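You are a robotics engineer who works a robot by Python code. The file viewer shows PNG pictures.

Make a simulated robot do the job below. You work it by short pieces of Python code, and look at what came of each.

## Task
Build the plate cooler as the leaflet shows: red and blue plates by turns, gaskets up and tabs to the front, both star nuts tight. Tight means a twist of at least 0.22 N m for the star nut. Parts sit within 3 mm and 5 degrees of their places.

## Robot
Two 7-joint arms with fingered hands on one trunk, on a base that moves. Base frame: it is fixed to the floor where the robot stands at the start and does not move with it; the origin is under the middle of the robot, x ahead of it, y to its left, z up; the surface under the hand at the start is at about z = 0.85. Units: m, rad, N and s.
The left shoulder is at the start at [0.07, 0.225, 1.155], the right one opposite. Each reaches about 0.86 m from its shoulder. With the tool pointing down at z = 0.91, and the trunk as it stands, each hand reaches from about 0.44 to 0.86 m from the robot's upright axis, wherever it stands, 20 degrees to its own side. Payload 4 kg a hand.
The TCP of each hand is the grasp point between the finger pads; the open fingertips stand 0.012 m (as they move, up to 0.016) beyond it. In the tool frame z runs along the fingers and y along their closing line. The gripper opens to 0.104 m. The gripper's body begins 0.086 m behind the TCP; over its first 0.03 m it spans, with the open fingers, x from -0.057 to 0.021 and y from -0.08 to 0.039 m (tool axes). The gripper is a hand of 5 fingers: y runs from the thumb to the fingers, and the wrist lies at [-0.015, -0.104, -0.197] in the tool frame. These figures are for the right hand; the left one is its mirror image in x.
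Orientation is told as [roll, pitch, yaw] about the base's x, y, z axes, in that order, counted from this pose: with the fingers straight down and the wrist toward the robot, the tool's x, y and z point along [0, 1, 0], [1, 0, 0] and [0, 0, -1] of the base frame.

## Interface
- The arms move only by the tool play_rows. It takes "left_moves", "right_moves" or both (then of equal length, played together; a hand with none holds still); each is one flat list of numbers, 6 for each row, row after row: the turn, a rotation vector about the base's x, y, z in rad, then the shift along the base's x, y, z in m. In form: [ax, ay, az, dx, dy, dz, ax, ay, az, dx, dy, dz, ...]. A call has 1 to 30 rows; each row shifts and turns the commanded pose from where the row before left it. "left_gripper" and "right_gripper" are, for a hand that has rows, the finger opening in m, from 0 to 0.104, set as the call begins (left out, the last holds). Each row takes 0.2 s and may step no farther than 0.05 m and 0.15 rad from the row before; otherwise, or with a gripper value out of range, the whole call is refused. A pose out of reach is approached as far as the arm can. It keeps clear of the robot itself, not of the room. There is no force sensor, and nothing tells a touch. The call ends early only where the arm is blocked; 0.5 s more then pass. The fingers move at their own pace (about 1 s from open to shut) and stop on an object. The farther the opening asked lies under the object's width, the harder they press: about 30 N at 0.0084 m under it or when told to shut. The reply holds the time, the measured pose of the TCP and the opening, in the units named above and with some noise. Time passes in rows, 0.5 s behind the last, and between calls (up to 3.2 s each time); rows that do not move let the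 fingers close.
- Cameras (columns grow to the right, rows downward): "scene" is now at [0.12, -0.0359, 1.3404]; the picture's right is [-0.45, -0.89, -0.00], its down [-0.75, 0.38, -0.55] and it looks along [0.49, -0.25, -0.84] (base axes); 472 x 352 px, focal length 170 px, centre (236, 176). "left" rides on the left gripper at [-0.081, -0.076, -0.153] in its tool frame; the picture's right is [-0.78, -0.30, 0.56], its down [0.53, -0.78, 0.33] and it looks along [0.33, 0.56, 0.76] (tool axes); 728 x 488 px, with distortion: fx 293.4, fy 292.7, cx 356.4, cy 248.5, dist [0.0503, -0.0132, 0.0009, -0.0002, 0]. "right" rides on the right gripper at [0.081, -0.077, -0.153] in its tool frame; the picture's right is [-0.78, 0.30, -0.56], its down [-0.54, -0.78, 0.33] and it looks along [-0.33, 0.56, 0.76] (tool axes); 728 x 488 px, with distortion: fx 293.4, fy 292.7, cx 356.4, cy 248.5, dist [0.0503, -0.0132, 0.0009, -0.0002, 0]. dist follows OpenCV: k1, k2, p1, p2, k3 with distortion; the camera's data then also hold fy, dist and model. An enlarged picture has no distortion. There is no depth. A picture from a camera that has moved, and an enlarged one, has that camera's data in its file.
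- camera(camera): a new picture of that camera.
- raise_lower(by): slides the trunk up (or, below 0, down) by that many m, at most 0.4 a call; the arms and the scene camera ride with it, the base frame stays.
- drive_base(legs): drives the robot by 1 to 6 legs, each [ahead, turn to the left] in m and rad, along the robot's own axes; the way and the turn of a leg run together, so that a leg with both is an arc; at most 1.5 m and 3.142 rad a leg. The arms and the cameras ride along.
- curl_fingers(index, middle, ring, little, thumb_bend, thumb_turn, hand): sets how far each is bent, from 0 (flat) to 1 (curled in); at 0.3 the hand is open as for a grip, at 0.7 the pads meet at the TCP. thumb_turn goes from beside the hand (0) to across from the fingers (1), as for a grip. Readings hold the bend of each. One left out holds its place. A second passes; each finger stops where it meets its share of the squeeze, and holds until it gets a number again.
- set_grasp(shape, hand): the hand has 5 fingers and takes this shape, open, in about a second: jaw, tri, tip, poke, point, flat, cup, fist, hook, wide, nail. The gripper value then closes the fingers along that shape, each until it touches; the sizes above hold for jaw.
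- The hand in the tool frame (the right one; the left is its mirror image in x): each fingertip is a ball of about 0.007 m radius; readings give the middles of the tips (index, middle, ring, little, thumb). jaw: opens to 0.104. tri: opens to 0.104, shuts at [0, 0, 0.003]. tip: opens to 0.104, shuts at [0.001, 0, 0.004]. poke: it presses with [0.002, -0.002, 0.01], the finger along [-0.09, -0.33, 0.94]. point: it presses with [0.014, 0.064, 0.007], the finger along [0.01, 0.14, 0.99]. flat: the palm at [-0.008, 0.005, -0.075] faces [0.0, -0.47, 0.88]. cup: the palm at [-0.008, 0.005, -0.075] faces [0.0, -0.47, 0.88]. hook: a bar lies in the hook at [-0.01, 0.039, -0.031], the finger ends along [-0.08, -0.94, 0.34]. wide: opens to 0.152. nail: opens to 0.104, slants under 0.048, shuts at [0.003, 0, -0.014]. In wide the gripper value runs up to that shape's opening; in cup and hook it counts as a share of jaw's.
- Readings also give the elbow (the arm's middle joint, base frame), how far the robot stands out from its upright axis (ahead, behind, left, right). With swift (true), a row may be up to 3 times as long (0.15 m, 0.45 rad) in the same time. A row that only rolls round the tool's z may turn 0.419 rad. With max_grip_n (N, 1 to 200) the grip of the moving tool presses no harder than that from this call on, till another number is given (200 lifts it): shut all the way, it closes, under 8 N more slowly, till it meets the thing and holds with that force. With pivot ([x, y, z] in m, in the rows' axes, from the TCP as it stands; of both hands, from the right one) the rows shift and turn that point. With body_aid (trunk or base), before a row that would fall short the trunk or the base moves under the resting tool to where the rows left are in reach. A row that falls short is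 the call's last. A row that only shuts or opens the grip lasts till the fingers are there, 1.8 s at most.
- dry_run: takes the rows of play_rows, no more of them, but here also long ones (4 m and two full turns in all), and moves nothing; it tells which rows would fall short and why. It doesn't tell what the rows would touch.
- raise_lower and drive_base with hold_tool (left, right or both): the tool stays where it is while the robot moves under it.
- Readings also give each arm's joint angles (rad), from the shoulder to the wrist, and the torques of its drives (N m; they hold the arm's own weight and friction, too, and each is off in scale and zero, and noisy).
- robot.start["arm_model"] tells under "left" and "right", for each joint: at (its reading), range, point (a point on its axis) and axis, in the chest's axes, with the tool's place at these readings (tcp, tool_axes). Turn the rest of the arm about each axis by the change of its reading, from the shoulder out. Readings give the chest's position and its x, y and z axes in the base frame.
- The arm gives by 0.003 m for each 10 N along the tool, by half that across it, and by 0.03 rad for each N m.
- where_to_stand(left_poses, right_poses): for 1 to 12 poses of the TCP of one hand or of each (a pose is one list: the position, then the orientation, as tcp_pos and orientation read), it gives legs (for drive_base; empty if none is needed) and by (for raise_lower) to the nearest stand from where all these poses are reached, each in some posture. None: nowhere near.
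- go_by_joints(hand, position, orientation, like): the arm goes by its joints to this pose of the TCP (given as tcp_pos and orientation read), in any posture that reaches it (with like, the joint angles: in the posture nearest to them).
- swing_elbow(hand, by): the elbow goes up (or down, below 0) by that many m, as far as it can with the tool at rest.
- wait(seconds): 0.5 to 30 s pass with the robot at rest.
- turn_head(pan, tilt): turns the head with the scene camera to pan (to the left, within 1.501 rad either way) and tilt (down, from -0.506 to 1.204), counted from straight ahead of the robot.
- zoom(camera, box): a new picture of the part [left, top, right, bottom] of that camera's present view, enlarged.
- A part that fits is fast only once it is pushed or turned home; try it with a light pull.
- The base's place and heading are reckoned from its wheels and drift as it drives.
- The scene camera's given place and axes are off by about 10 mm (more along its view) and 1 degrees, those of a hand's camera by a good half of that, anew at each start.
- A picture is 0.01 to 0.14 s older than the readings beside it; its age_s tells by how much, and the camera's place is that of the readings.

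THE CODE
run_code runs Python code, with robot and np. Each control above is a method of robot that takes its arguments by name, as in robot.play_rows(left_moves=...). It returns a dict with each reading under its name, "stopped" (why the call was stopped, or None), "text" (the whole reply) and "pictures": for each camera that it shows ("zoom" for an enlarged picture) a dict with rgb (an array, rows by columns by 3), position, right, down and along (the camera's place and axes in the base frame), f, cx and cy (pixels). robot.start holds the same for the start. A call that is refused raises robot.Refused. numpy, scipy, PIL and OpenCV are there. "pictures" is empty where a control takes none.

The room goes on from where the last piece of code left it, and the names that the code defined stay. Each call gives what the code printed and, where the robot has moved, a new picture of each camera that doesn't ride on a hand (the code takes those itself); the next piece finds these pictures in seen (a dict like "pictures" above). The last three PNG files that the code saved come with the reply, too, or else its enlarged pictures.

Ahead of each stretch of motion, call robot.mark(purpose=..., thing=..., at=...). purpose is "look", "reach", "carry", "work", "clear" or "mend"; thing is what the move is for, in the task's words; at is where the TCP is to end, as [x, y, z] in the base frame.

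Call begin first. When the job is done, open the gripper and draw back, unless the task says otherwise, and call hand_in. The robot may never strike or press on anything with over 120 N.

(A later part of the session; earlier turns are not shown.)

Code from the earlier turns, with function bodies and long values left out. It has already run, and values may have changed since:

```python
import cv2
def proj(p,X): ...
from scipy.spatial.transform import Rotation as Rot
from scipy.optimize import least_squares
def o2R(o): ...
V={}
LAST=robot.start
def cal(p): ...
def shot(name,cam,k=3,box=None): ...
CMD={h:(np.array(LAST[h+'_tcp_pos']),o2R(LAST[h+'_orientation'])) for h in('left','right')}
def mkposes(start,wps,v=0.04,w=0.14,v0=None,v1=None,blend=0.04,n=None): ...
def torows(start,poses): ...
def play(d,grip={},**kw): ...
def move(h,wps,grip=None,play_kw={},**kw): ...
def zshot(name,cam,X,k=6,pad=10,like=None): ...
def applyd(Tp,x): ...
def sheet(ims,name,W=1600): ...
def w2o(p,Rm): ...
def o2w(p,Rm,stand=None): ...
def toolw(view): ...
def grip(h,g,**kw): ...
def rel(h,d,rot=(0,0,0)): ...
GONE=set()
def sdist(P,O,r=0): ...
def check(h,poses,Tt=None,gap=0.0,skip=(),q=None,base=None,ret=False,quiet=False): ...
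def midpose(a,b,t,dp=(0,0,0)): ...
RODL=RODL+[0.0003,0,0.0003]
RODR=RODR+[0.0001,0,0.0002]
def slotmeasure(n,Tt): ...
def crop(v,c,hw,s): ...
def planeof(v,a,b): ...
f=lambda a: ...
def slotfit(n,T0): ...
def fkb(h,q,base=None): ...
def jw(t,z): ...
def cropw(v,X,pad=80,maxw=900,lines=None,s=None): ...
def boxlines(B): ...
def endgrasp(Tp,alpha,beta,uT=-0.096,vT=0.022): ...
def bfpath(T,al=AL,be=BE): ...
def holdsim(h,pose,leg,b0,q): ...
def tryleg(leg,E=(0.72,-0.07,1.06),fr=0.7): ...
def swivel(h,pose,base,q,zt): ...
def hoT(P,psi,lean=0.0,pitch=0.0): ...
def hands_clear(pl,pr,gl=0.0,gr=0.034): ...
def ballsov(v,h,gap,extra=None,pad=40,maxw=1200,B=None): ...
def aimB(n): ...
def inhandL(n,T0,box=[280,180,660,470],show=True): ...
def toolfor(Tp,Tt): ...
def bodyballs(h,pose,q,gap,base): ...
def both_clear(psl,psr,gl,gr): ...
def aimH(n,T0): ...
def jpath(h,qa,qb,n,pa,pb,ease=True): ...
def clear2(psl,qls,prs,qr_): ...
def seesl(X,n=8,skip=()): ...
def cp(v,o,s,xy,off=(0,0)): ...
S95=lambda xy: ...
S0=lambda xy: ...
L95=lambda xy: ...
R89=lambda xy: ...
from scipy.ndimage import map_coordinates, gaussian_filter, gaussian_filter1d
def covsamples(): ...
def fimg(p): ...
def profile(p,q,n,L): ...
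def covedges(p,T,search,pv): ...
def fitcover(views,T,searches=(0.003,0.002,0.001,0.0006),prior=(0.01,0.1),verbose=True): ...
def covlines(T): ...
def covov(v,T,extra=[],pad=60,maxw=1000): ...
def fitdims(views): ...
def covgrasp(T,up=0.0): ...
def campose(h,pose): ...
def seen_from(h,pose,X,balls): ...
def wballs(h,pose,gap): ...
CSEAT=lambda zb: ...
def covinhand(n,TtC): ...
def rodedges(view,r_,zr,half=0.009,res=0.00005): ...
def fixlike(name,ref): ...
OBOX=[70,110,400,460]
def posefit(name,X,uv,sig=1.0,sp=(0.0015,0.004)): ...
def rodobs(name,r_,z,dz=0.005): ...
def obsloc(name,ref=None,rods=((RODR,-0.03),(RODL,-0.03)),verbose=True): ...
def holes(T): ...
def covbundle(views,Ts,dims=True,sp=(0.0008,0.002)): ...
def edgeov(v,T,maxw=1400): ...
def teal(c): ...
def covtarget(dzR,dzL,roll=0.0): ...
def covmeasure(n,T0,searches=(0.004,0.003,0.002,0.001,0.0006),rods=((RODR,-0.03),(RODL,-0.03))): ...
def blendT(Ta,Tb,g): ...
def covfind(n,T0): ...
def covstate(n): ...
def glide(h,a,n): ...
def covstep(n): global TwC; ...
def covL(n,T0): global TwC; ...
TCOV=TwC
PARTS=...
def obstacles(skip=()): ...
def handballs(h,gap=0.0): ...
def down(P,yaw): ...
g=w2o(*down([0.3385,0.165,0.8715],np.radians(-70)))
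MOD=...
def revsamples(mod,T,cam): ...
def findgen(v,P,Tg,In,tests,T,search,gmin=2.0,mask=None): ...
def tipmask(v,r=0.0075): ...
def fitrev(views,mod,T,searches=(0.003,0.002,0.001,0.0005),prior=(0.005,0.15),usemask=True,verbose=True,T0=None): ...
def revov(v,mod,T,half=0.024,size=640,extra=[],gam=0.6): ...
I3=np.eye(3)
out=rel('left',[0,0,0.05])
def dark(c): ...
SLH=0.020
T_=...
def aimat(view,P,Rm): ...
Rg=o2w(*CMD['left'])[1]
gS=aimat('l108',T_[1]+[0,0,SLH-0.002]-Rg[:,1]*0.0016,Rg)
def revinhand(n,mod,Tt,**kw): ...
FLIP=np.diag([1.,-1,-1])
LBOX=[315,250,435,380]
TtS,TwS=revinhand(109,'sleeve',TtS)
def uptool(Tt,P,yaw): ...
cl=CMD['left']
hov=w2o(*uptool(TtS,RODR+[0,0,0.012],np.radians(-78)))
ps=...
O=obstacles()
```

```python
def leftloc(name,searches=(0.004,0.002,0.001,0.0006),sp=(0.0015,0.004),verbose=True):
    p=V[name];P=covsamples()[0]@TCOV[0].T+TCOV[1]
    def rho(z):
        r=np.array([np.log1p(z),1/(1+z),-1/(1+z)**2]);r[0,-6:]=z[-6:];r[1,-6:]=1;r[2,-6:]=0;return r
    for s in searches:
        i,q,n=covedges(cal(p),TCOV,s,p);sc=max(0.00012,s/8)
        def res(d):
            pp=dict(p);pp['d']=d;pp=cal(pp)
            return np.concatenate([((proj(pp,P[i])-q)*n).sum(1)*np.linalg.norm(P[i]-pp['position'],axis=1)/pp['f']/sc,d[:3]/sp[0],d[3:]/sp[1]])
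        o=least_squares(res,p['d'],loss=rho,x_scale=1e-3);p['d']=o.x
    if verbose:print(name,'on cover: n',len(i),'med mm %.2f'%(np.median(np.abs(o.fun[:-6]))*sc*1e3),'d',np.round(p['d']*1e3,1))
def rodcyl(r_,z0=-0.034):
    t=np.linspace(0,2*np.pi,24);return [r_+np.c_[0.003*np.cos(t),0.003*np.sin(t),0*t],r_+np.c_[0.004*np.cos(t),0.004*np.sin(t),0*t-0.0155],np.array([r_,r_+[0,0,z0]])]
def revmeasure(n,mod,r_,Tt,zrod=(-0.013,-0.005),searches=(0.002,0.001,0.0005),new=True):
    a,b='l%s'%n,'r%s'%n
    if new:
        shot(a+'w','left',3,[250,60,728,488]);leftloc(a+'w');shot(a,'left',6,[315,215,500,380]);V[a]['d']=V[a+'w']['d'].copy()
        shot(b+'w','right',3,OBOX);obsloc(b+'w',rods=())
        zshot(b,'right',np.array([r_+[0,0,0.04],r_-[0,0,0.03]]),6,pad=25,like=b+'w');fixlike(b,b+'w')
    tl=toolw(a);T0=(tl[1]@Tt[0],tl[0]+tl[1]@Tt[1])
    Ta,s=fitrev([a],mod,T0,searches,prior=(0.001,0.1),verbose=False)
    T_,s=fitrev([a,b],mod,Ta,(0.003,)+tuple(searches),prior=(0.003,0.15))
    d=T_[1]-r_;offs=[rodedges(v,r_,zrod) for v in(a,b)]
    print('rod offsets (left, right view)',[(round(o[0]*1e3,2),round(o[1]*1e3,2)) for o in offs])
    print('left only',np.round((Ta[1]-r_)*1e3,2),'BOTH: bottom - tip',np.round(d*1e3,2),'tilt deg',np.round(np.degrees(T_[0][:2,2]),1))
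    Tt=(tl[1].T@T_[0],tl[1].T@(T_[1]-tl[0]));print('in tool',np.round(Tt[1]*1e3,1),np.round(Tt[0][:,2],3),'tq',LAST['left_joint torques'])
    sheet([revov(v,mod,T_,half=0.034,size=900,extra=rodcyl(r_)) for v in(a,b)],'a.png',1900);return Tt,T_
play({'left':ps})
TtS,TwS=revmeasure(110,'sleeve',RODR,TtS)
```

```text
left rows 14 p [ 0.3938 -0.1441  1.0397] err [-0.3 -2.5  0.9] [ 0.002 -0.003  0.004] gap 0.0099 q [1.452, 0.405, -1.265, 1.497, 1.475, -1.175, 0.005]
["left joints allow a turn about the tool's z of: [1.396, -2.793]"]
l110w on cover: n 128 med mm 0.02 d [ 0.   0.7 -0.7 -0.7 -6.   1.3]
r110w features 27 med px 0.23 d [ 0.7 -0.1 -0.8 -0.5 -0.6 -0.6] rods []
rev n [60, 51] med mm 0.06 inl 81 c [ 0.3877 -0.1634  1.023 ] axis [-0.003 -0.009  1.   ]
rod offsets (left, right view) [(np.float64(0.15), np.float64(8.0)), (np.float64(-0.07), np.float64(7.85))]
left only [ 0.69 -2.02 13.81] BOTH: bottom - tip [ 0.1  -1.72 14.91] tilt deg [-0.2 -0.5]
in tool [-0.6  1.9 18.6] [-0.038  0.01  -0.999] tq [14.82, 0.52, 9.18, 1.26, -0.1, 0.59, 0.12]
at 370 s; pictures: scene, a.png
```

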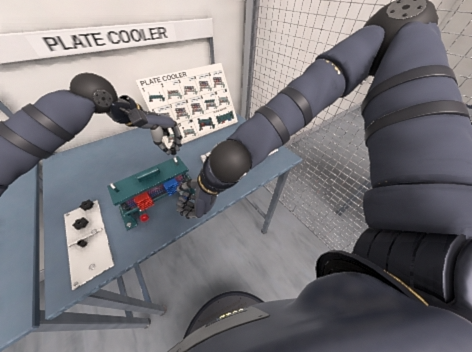

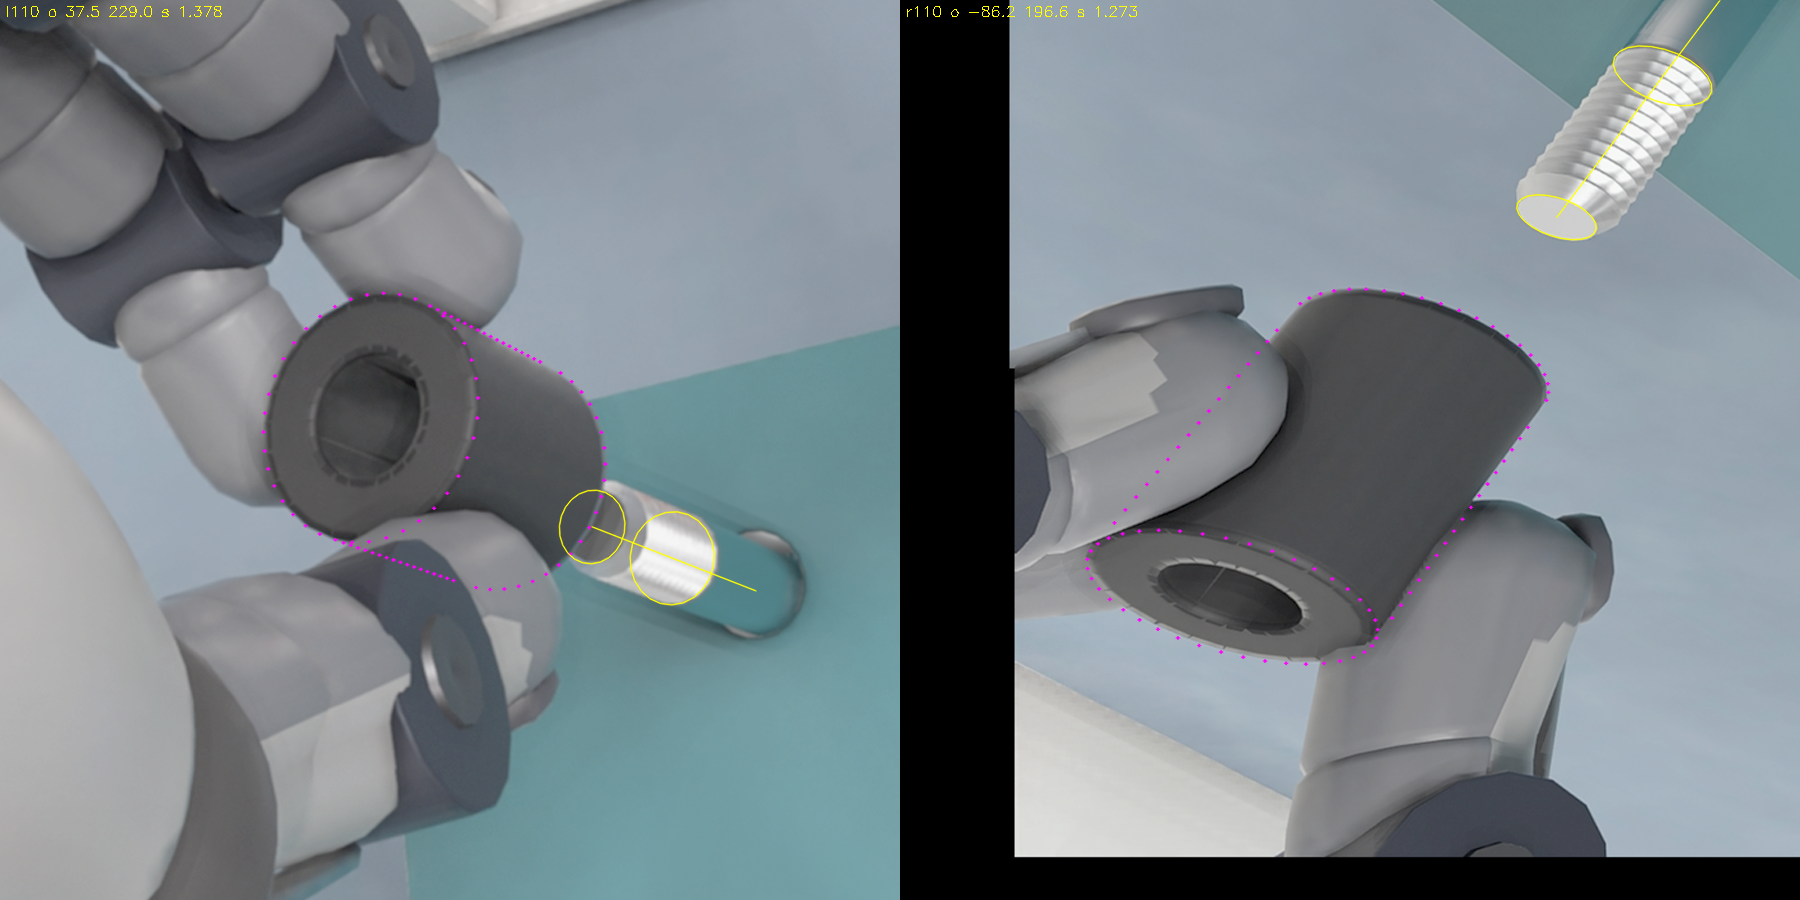

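```python
MOD['sleeve']=dict(circ=[(0.0087,SLH-0.0003,'top',-1,dark),(0.0087,0.0003,'bot',-1,dark)],cyl=[(0.00892,0.002,0.018,dark)])
TtS,TwS=revmeasure(110,'sleeve',RODR,TtS,new=False)
def shiftL(d,rv=(0,0,0),piv=None):
    p,Rm=o2w(*CMD['left']);dR=Rot.from_rotvec(rv).as_matrix();piv=p if piv is None else piv
    return w2o(piv+dR@(p-piv)+d,dR@Rm)
def toward(Tw,r_,dz,gain=1.0,tilt=0.0):
    d=r_+[0,0,dz]-Tw[1];d[:2]*=gain;return shiftL(d,np.cross(Tw[0][:,2],[0,0,1.])*tilt,Tw[1])
move('left',[toward(TwS,RODR,0.0025,0.7)],v=0.006,v0=0.004,v1=0.003)
TtS,TwS=revmeasure(111,'sleeve',RODR,TtS)
```

```text
rev n [61, 52] med mm 0.15 inl 66 c [ 0.3878 -0.1634  1.0229] axis [-0.003 -0.018  1.   ]
rod offsets (left, right view) [(np.float64(0.15), np.float64(8.0)), (np.float64(-0.07), np.float64(7.85))]
left only [-1.2  -0.48 17.62] BOTH: bottom - tip [ 0.23 -1.71 14.85] tilt deg [-0.2 -1. ]
in tool [-0.5  1.9 18.6] [-0.04   0.019 -0.999] tq [14.82, 0.52, 9.18, 1.26, -0.1, 0.59, 0.12]
left rows 3 p [ 0.394  -0.1414  1.0274] err [ 0.1 -1.   0.9] [ 0.002 -0.003  0.004] gap 0.0099 q [1.429, 0.415, -1.272, 1.51, 1.459, -1.157, 0.003]
["left joints allow a turn about the tool's z of: [1.571, -2.793]"]
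l111w on cover: n 125 med mm 0.02 d [ 1.1  0.6 -0.7  1.  -4.4  1.1]
r111w features 25 med px 0.25 d [ 0.9 -0.2 -0.8 -0.3 -0.5 -0.4] rods []
rev n [54, 53] med mm 0.12 inl 67 c [ 0.3872 -0.1614  1.0101] axis [0.011 0.008 1.   ]
rod offsets (left, right view) [(np.float64(-1.3), np.float64(8.2)), (np.float64(-0.07), np.float64(7.85))]
left only [-1.75  1.87  4.6 ] BOTH: bottom - tip [-0.46  0.22  2.07] tilt deg [0.6 0.4]
in tool [-0.8  2.1 18.3] [-0.021 -0.004 -1.   ] tq [15.44, 0.45, 9.85, 0.82, 0.07, 0.55, -0.02]
at 371 s; pictures: scene, a.png
```

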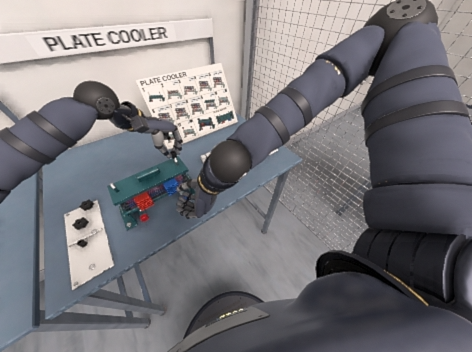

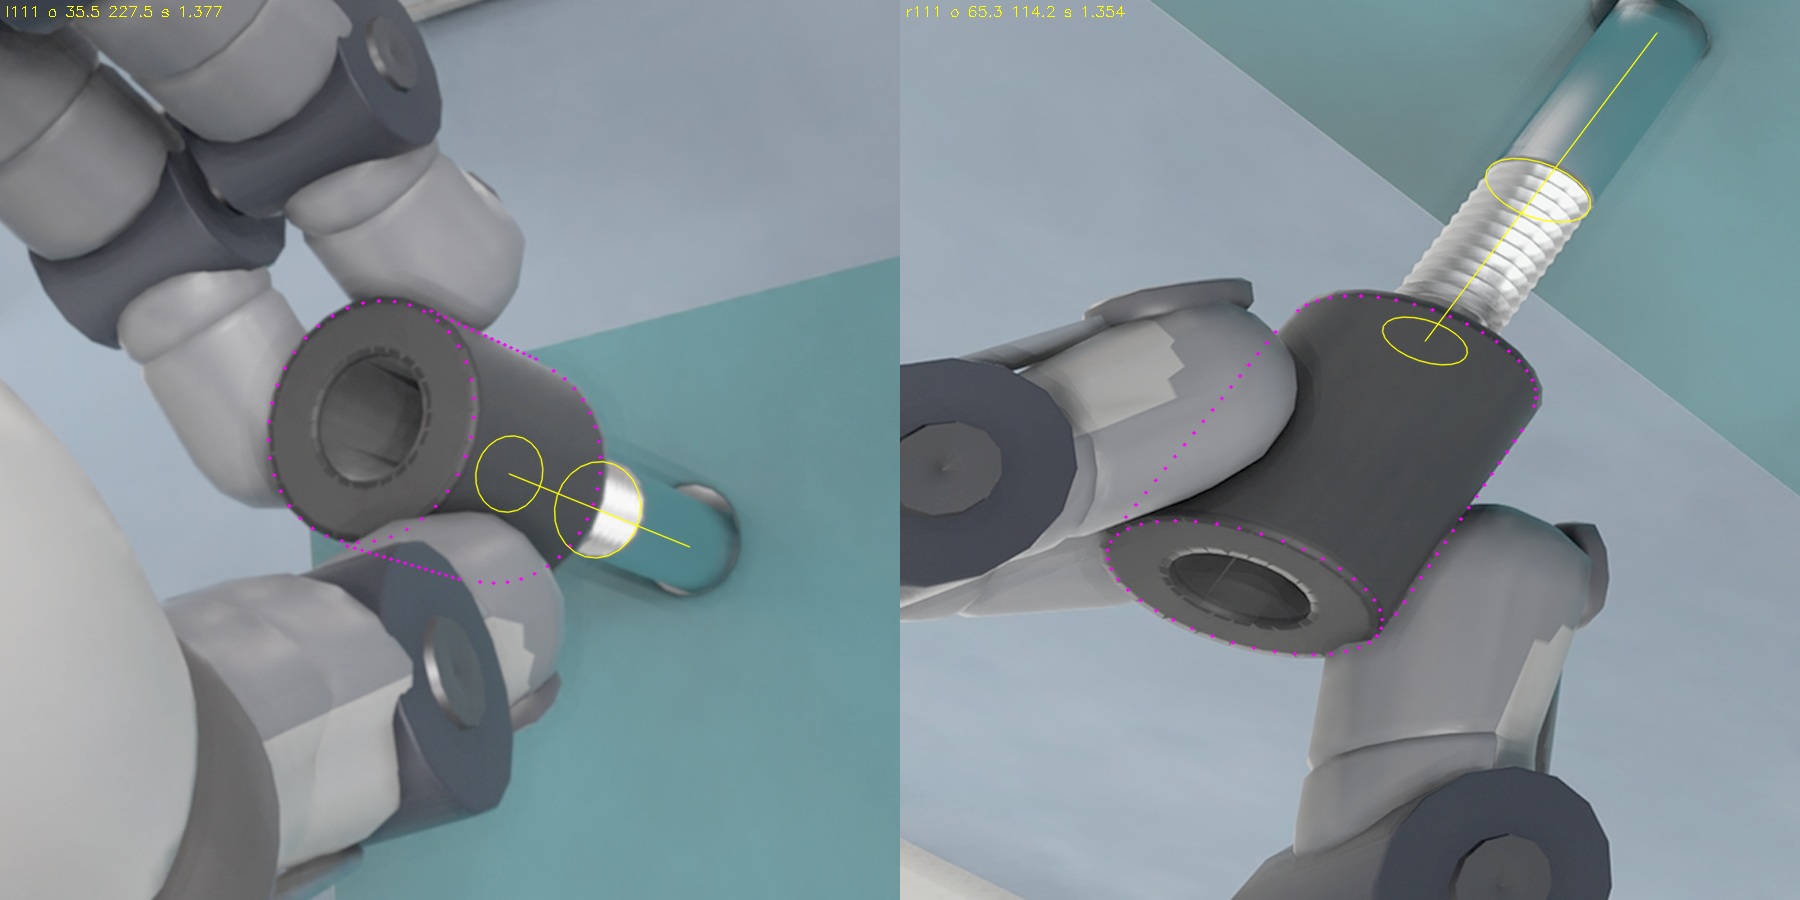

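```python
MOD['sleeve']=dict(circ=[(0.0089,SLH-0.0001,'top',-1,dark),(0.0089,0.0001,'bot',-1,dark)],cyl=[(0.00895,0.002,0.018,dark)])
TtS,TwS=revmeasure(111,'sleeve',RODR,TtS,new=False,zrod=(-0.02,-0.016))
move('left',[toward(TwS,RODR,0.0005,1.0),toward(TwS,RODR,-0.006,1.0)],v=0.003,v0=0.002,v1=0.003,blend=0.0005)
TtS,TwS=revmeasure(112,'sleeve',RODR,TtS,zrod=(-0.03,-0.025))
```

```text
rev n [60, 65] med mm 0.09 inl 103 c [ 0.3872 -0.1612  1.0099] axis [-0.001 -0.015  1.   ]
rod offsets (left, right view) [(np.float64(0.23), np.float64(7.75)), (np.float64(-0.2), np.float64(7.6))]
left only [-0.33  0.75  1.72] BOTH: bottom - tip [-0.37  0.49  1.82] tilt deg [-0.  -0.9]
in tool [-0.6  1.8 18.5] [-0.037  0.016 -0.999] tq [15.44, 0.45, 9.85, 0.82, 0.07, 0.55, -0.02]
left rows 3 p [ 0.3934 -0.1417  1.0185] err [-0.9 -0.8 -0.2] [ 0.001 -0.005  0.005] gap 0.0097 q [1.414, 0.417, -1.276, 1.513, 1.447, -1.145, 0.003]
["left joints allow a turn about the tool's z of: [1.571, -2.793]"]
l112w on cover: n 126 med mm 0.02 d [ 0.2  0.4 -3.5 -2.6 -1.8 -0.6]
r112w features 24 med px 0.21 d [ 0.8 -0.2 -0.8 -0.3 -0.4 -0.5] rods []
rev n [62, 65] med mm 0.07 inl 113 c [ 0.3867 -0.1614  1.0013] axis [ 0.011 -0.018  1.   ]
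rod offsets (left, right view) [(np.float64(0.15), np.float64(8.0)), (np.float64(-0.15), np.float64(7.6))]
left only [-0.9   0.33 -6.7 ] BOTH: bottom - tip [-0.96  0.3  -6.74] tilt deg [ 0.6 -1. ]
in tool [-0.6  1.9 18.8] [-0.028  0.021 -0.999] tq [14.56, 0.43, 9.41, 1.32, 0.01, 0.55, 0.01]
at 372 s; pictures: scene, a.png
```

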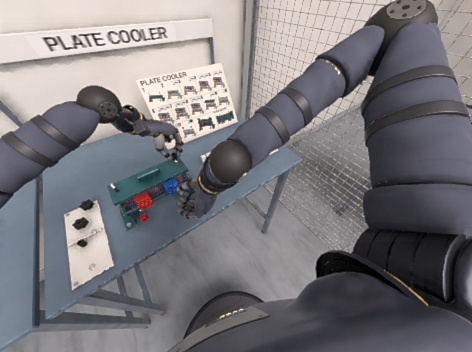

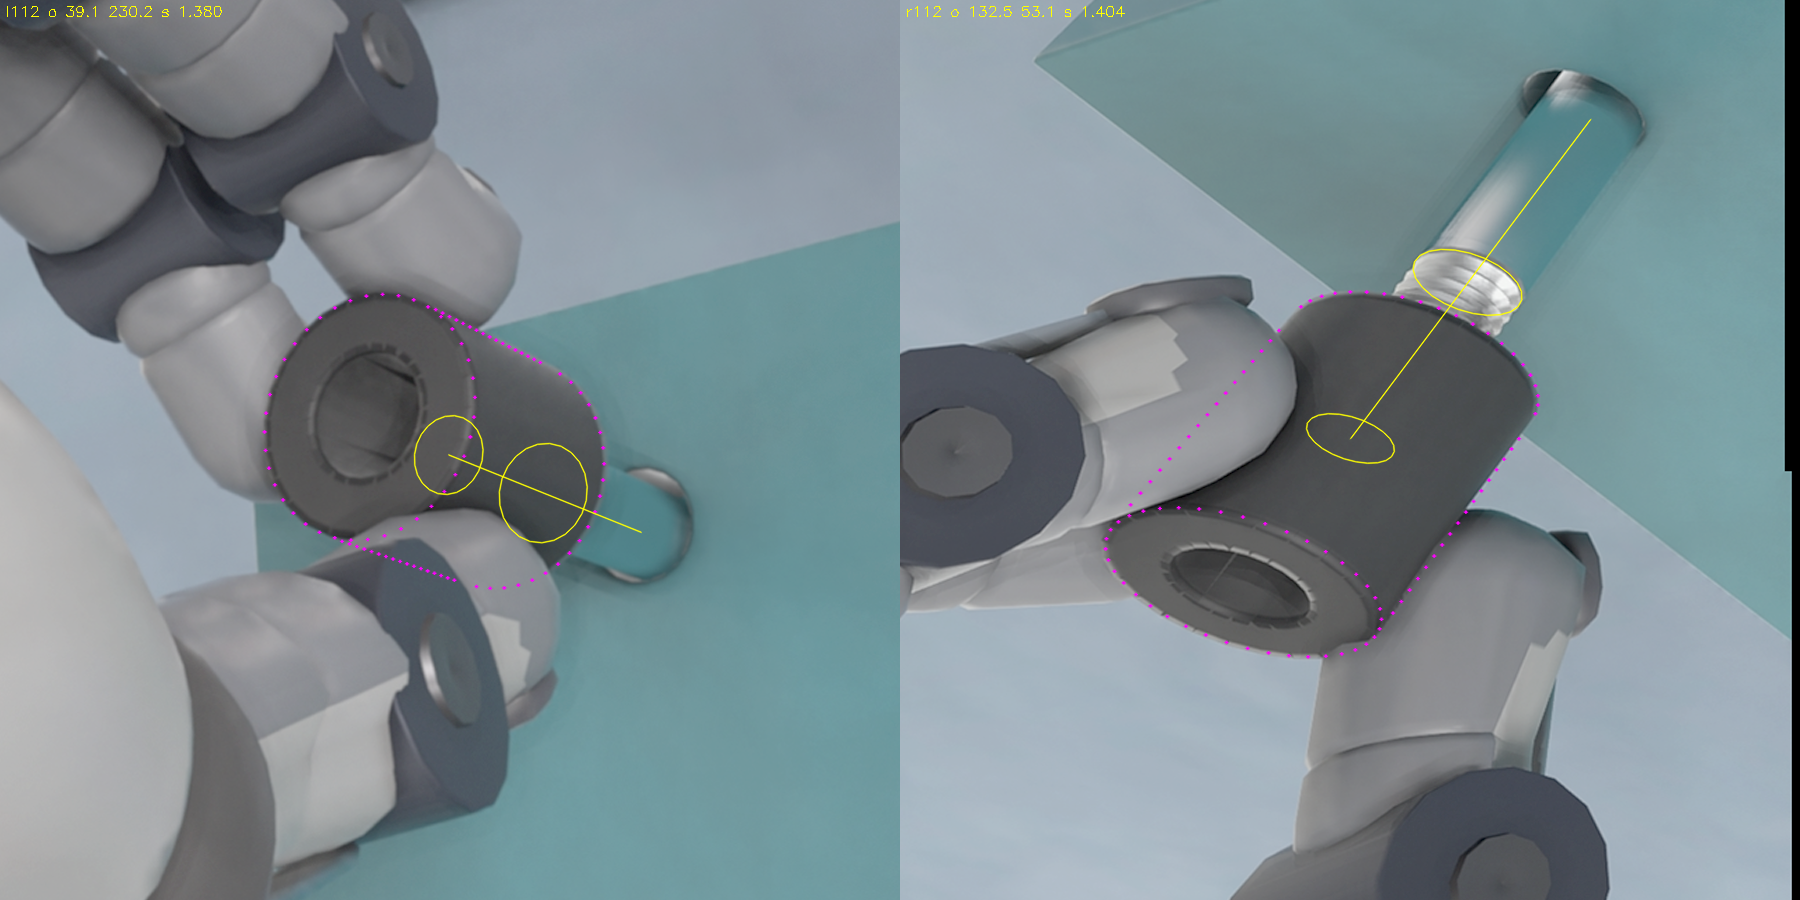

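```python
move('left',[shiftL([0.0005,0,-0.008]),shiftL([0.0005,0,-0.0278])],v=0.009,v0=0.004,v1=0.003,blend=0.002)
TtS,TwS=revmeasure(113,'sleeve',RODR,TtS,zrod=(-0.01,-0.004))
```

```text
left rows 4 p [ 0.3945 -0.1418  0.9904] err [-0.3 -0.9 -0.5] [ 0.001 -0.005  0.005] gap 0.0097 q [1.367, 0.421, -1.292, 1.511, 1.414, -1.107, -0.01]
["left joints allow a turn about the tool's z of: [1.571, -2.967]"]
l113w on cover: n 92 med mm 0.01 d [ 1.1  0.9 -2.2 -1.5 -4.1 -0. ]
r113w features 25 med px 0.20 d [ 1.1 -0.1 -0.9 -0.3 -0.7 -0.7] rods []
rev n [49, 56] med mm 0.09 inl 79 c [ 0.3876 -0.1612  0.9743] axis [ 0.023 -0.016  1.   ]
rod offsets (left, right view) [(np.float64(0.1), np.float64(7.9)), (np.float64(-0.07), np.float64(7.85))]
left only [  0.03   0.37 -33.84] BOTH: bottom - tip [ -0.07   0.46 -33.82] tilt deg [ 1.3 -0.9]
in tool [-0.9  2.  19.1] [-0.015  0.023 -1.   ] tq [14.44, 0.18, 8.93, 1.05, -0.06, 0.57, -0.04]
at 373 s; pictures: scene, a.png
```

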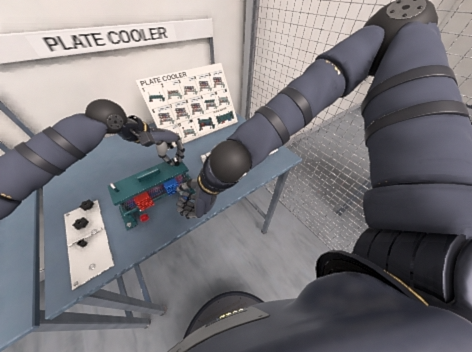

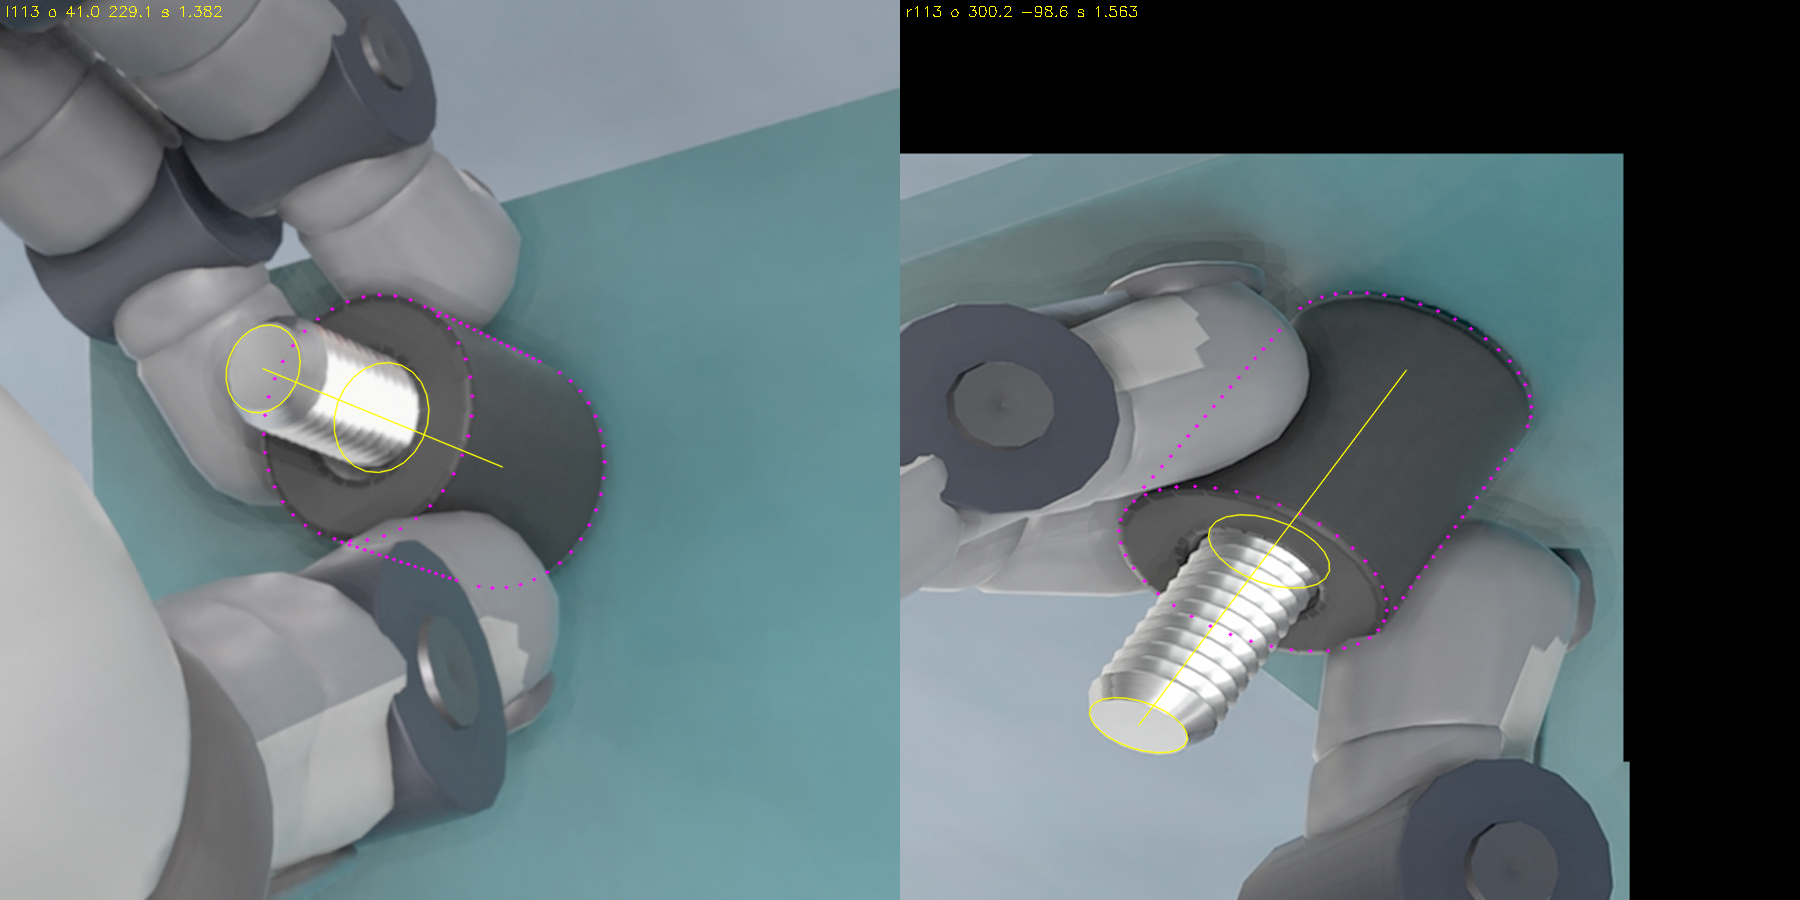

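```python
PARTS['sl2']=([RODR[0],RODR[1],0.9838],[.009,.009,.0102]);GONE.discard('sl2')
cl=CMD['left'];g=w2o(*down([0.3834,0.1826,0.872],np.radians(-100)));pre=(g[0]+[0,0,0.04],g[1])
ps=mkposes(cl,[(cl[0]+[0,0,0.055],cl[1]),(np.array([0.385,0.07,1.06]),midpose(cl,g,0.6)[1]),(pre[0]+[0,-0.005,0.07],g[1]),pre],blend=0.04,v=0.04,v0=0.012)
qg=check('left',ps+[g],None,gap=0.032,skip=('sl1',));t=robot.dry_run(left_moves=torows(cl,ps+[g]).ravel().tolist())['text'].split('\n')[0];print(t);assert t.startswith('every')
robot.mark(purpose='clear',thing='sleeve 1',at=(cl[0]+[0,0,0.055]).tolist())
grip('left',0.032)
robot.mark(purpose='reach',thing='sleeve 2',at=g[0].tolist())
play({'left':ps})
shot('l114','left',6,[300,230,480,400])
T_,s=fitrev(['l114'],'sleeve',(I3,np.array([0.3832,0.1808,0.853])),searches=(0.005,0.003,0.002,0.001,0.0005),prior=(np.array([0.005,0.005,0.0002]),0.002))
shot('r114','right',3,OBOX);obsloc('r114',rods=((RODR,-0.008),(RODL,-0.008)))
sheet([revov('l114','sleeve',T_,half=0.045,size=800),revov('r114','sleeve',(I3,np.array([RODR[0],RODR[1],0.9737])),half=0.04,size=800)],'a.png',1700)
```

```text
rows 16 near: [('hand', 'w1', 3, 15), ('hand', 'trib', 5, 15), ('hand', 'sl2', 7, 0), ('hand', 'trayp', 8, 15), ('hand', 'table', 10, 15), ('hand', 'rodR', 10, 0), ('hand', 'cov', 22, 0), ('hand', 'nut2', 24, 15), ('hand', 'handle', 25, 0)]
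  ik err max 0.0000 margin 0.68 q end [ 0.88  1.18 -1.06  1.65  1.91 -1.15 -1.2 ]
every row is in reach
left rows 1 p [ 0.3946 -0.1418  0.9901] err [-0.2 -0.9 -0.8] [ 0.001 -0.001  0.005] gap 0.032 q [1.367, 0.419, -1.292, 1.511, 1.414, -1.107, -0.01]
["left joints allow a turn about the tool's z of: [1.571, -2.967]"]
tips [[-0.0092, 0.0228, 0.0049], [0.0092, 0.0229, 0.0045], [0.0248, -0.0064, -0.0568], [0.0376, -0.0083, -0.063], [0.0005, -0.0248, 0.0025]] bend [0.58, 0.58, 0.96, 0.97, 0.58, 1.0]
left rows 15 p [0.3783 0.2    0.9133] err [-0.4 -0.1  1.3] [-0.005  0.001  0.   ] gap 0.0319 q [0.995, 1.22, -1.11, 1.695, 1.96, -1.196, -1.148]
["left joints allow a turn about the tool's z of: [2.269, -3.491]"]
rev n [90] med mm 0.04 inl 78 c [0.3838 0.1812 0.8528] axis [-0.002  0.002  1.   ]
r114 features 22 med px 0.21 d [ 0.9  0.2 -0.6 -0.1 -0.5 -0.8] rods [-0.02, 0.3]
at 378 s; pictures: scene, a.png
```

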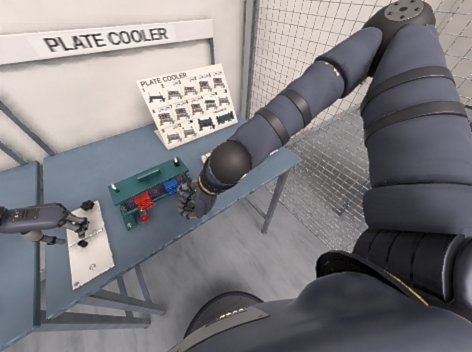

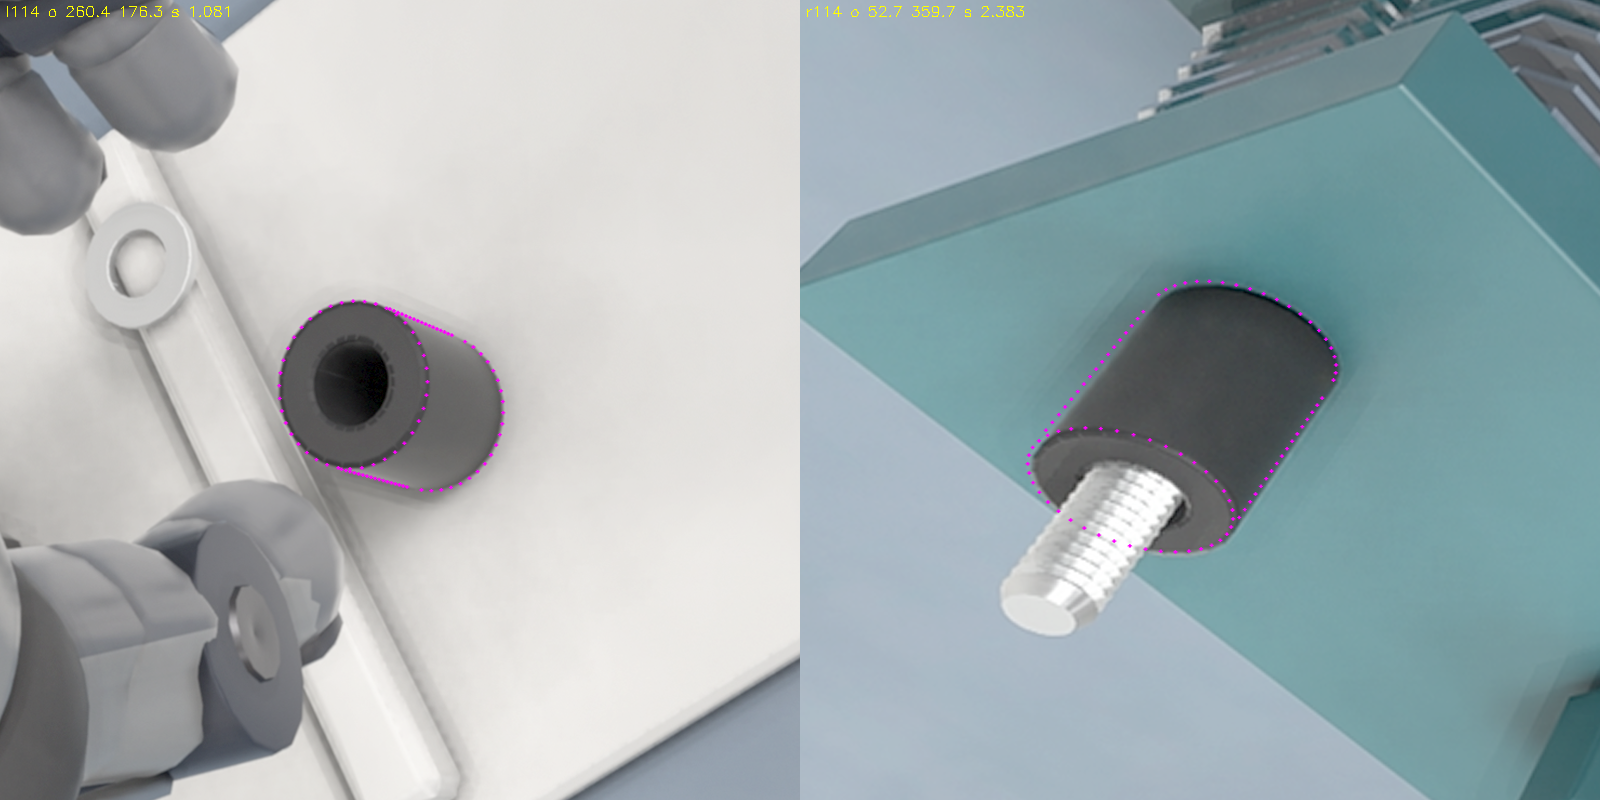

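```python
Rg=down([0,0,0],np.radians(-110))[1]
gS=aimat('l114',T_[1]+[0,0,SLH-0.0012]-Rg[:,1]*0.0016,Rg)
ps=mkposes(CMD['left'],[(gS[0]+[0,0,0.02],gS[1]),gS],v=0.02,w=0.1,blend=0.01);check('left',ps,None,gap=0.028,skip=('sl1',))
play({'left':ps},{'left':0.028})
grip('left',0.0);GONE.add('sl1')
robot.mark(purpose='carry',thing='sleeve 2',at=w2o(RODL+[0,0,-0.016],I3)[0].tolist())
move('left',[rel('left',[0,0,0.04])],v=0.025,v0=0.008,v1=0.02)
TtS,TwS=revinhand(115,'sleeve',(FLIP,np.array([0,0.0018,SLH-0.0012])))
cl=CMD['left'];hov=w2o(*uptool(TtS,RODL+[0,0,0.010],np.radians(-58)))
ps=mkposes(cl,[(cl[0]+[0.003,-0.02,0.125],midpose(cl,hov,0.5)[1]),(hov[0]+[0,0.02,0.03],hov[1]),hov],blend=0.06,v=0.04,v0=0.02,v1=0.008)
check('left',ps,None,gap=0.016);print(robot.dry_run(left_moves=torows(cl,ps).ravel().tolist())['text'].split('\n')[0])
O=obstacles();print([round((min(sdist((o2w(*p_)[0]+o2w(*p_)[1]@TtS[1])[None],O).values())-0.009)*1e3) for p_ in ps])
```

```text
to go [  0.8   0.7 -41.9]
rows 4 near: [('hand', 'trib', 4, 3), ('hand', 'w1', 5, 3), ('hand', 'trayp', 6, 3), ('hand', 'table', 8, 3), ('hand', 'nut2', 23, 3)]
  ik err max 0.0000 margin 0.72 q end [ 0.91  1.13 -1.07  1.58  1.93 -1.28 -1.36]
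left rows 4 p [0.3789 0.2026 0.8702] err [-0.6  1.7  0.1] [ 0.001 -0.003  0.001] gap 0.0274 q [0.942, 1.14, -1.126, 1.581, 1.953, -1.257, -1.372]
["left joints allow a turn about the tool's z of: [2.094, -3.665]"]
left rows 1 p [0.3787 0.2025 0.8707] err [-0.8  1.6  0.6] [ 0.001 -0.003  0.001] gap 0.0095 q [0.942, 1.14, -1.126, 1.583, 1.953, -1.255, -1.37]
["left joints allow a turn about the tool's z of: [2.094, -3.665]"]
tips [[-0.0093, 0.0119, 0.0039], [0.0088, 0.0123, 0.0043], [0.025, -0.006, -0.0613], [0.036, -0.0084, -0.0662], [0.0011, -0.0114, 0.0033]] bend [0.66, 0.66, 0.99, 0.99, 0.67, 1.0]
left rows 3 p [0.3795 0.2013 0.9101] err [0.  0.4 0. ] [ 0.001 -0.003  0.001] gap 0.0096 q [0.997, 1.162, -1.089, 1.625, 1.967, -1.323, -1.306]
["left joints allow a turn about the tool's z of: [2.094, -3.665]"]
rev n [54] med mm 0.04 inl 48 c [0.3864 0.1788 0.892 ] axis [-0.    -0.062  0.998]
in tool: bottom [ 1.6  2.6 17.5] axis [ 0.025  0.057 -0.998] [[-0.0093, 0.0119, 0.0039], [0.0088, 0.0123, 0.0043], [0.0251, -0.0054, -0.0647], [0.0361, -0.0056, -0.0703], [0.0002, -0.011, 0.0026]]
rows 10 near: [('hand', 'rodL', 16, 9), ('hand', 'handle', 50, 9)]
  ik err max 0.0000 margin 0.51 q end [ 1.28  0.97 -1.11  2.    1.31 -1.16  0.27]
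every row is in reach
[48, 82, 110, 103, 81, 55, 38, 22, 8, -1]
at 382 s; pictures: scene, a.png
```

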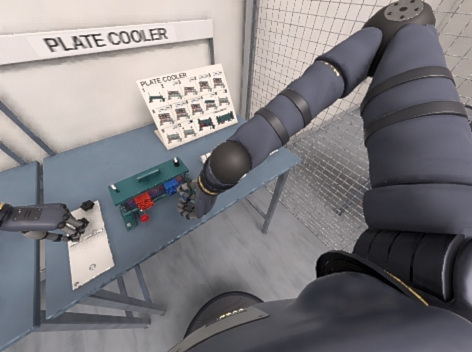

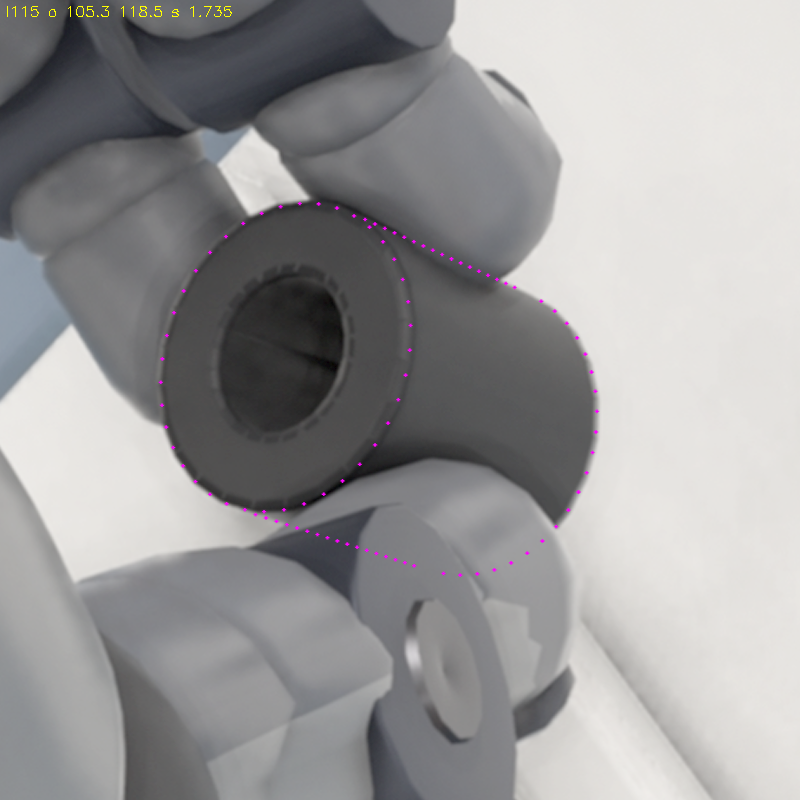

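```python
play({'left':ps})
TtS,TwS=revmeasure(116,'sleeve',RODL,TtS)
```

```text
left rows 10 p [0.3965 0.0447 1.0366] err [ 0.3 -1.   1.5] [ 0.001 -0.004  0.   ] gap 0.0096 q [1.323, 0.981, -1.155, 2.002, 1.318, -1.143, 0.281]
["left joints allow a turn about the tool's z of: [3.142, -2.618]"]
l116w on cover: n 247 med mm 0.02 d [-0.1  0.5 -0.6  0.9 -0.1 -1.6]
r116w features 27 med px 0.19 d [ 0.7 -0.2 -0.7 -0.3 -0.3 -0.4] rods []
rev n [54, 51] med mm 0.05 inl 89 c [0.4003 0.025  1.0192] axis [-0.007  0.004  1.   ]
rod offsets (left, right view) [(np.float64(-0.32), np.float64(7.95)), (np.float64(0.15), np.float64(7.6))]
left only [ 0.6  -0.78 11.15] BOTH: bottom - tip [ 0.41 -0.73 11.42] tilt deg [-0.4  0.2]
in tool [ 1.5  2.6 17.2] [ 0.022  0.053 -0.998] tq [10.28, 2.71, 9.11, 0.71, -0.17, 0.65, 0.06]
at 384 s; pictures: scene, a.png
```

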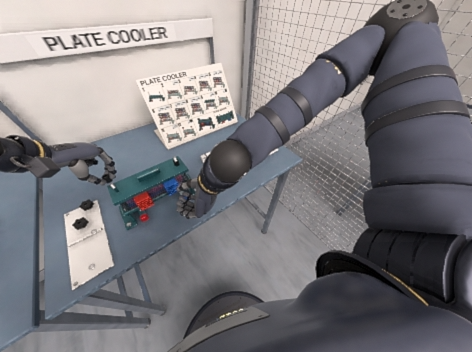

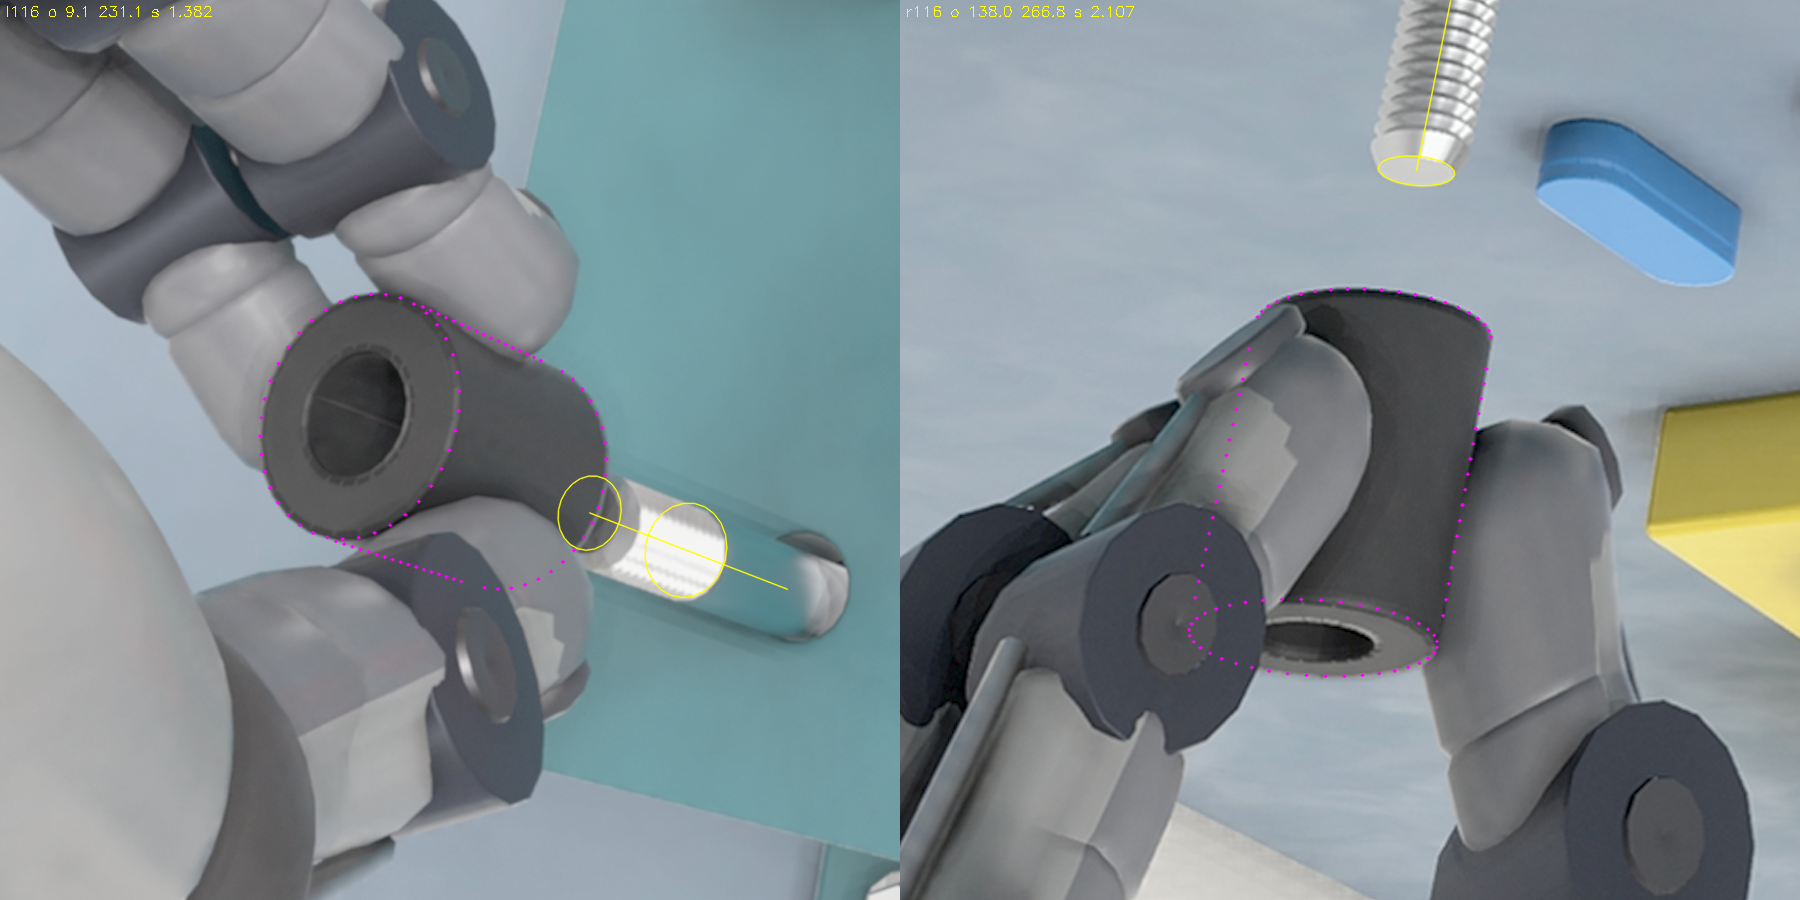

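```python
move('left',[toward(TwS,RODL,0.0022,0.7)],v=0.006,v0=0.004,v1=0.003)
TtS,TwS=revmeasure(117,'sleeve',RODL,TtS,zrod=(-0.02,-0.016))
assert np.linalg.norm((TwS[1]-RODL)[:2])<0.0013
move('left',[toward(TwS,RODL,0.0005,0.9),toward(TwS,RODL,-0.006,0.9)],v=0.003,v0=0.002,v1=0.003,blend=0.0005)
TtS,TwS=revmeasure(118,'sleeve',RODL,TtS,zrod=(-0.03,-0.025),searches=(0.004,0.002,0.001,0.0005))
```

```text
left rows 2 p [0.3948 0.0455 1.0262] err [-1.1 -0.8  0.3] [ 0.001 -0.004  0.   ] gap 0.0095 q [1.3, 0.988, -1.161, 2.011, 1.3, -1.124, 0.281]
["left joints allow a turn about the tool's z of: [3.142, -2.618]"]
l117w on cover: n 234 med mm 0.03 d [-1.3  1.5  0.4  2.8 -1.  -2.3]
r117w features 25 med px 0.19 d [ 1.   0.  -0.6 -0.2 -0.6 -0.6] rods []
rev n [52, 47] med mm 0.07 inl 85 c [0.3988 0.0261 1.0098] axis [-0.004  0.009  1.   ]
rod offsets (left, right view) [(np.float64(-0.07), np.float64(7.65)), (np.float64(0.03), np.float64(7.75))]
left only [-1.02  0.45  1.89] BOTH: bottom - tip [-1.08  0.36  1.98] tilt deg [-0.2  0.5]
in tool [ 1.4  2.2 17. ] [ 0.029  0.053 -0.998] tq [10.74, 2.4, 9.08, 0.39, -0.21, 0.6, 0.0]
left rows 3 p [0.3964 0.0455 1.0174] err [-0.5 -0.5 -0.5] [ 0.001 -0.003  0.001] gap 0.0095 q [1.285, 0.986, -1.168, 2.005, 1.286, -1.108, 0.278]
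["left joints allow a turn about the tool's z of: [3.142, -2.618]"]
l118w on cover: n 233 med mm 0.03 d [-0.1  0.4 -2.   2.2 -0.8 -2.8]
r118w features 24 med px 0.22 d [ 1.  -0.2 -0.8 -0.4 -0.9 -0.8] rods []
rev n [50, 50] med mm 0.06 inl 79 c [0.4002 0.0257 1.002 ] axis [-0.009  0.008  1.   ]
rod offsets (left, right view) [(np.float64(-0.15), np.float64(7.9)), (np.float64(-0.07), np.float64(7.85))]
left only [ 0.26  0.16 -5.92] BOTH: bottom - tip [ 0.33 -0.07 -5.85] tilt deg [-0.5  0.5]
in tool [ 1.4  2.3 16.8] [ 0.023  0.05  -0.998] tq [10.45, 2.84, 9.19, 0.61, -0.21, 0.63, -0.03]
at 386 s; pictures: scene, a.png
```

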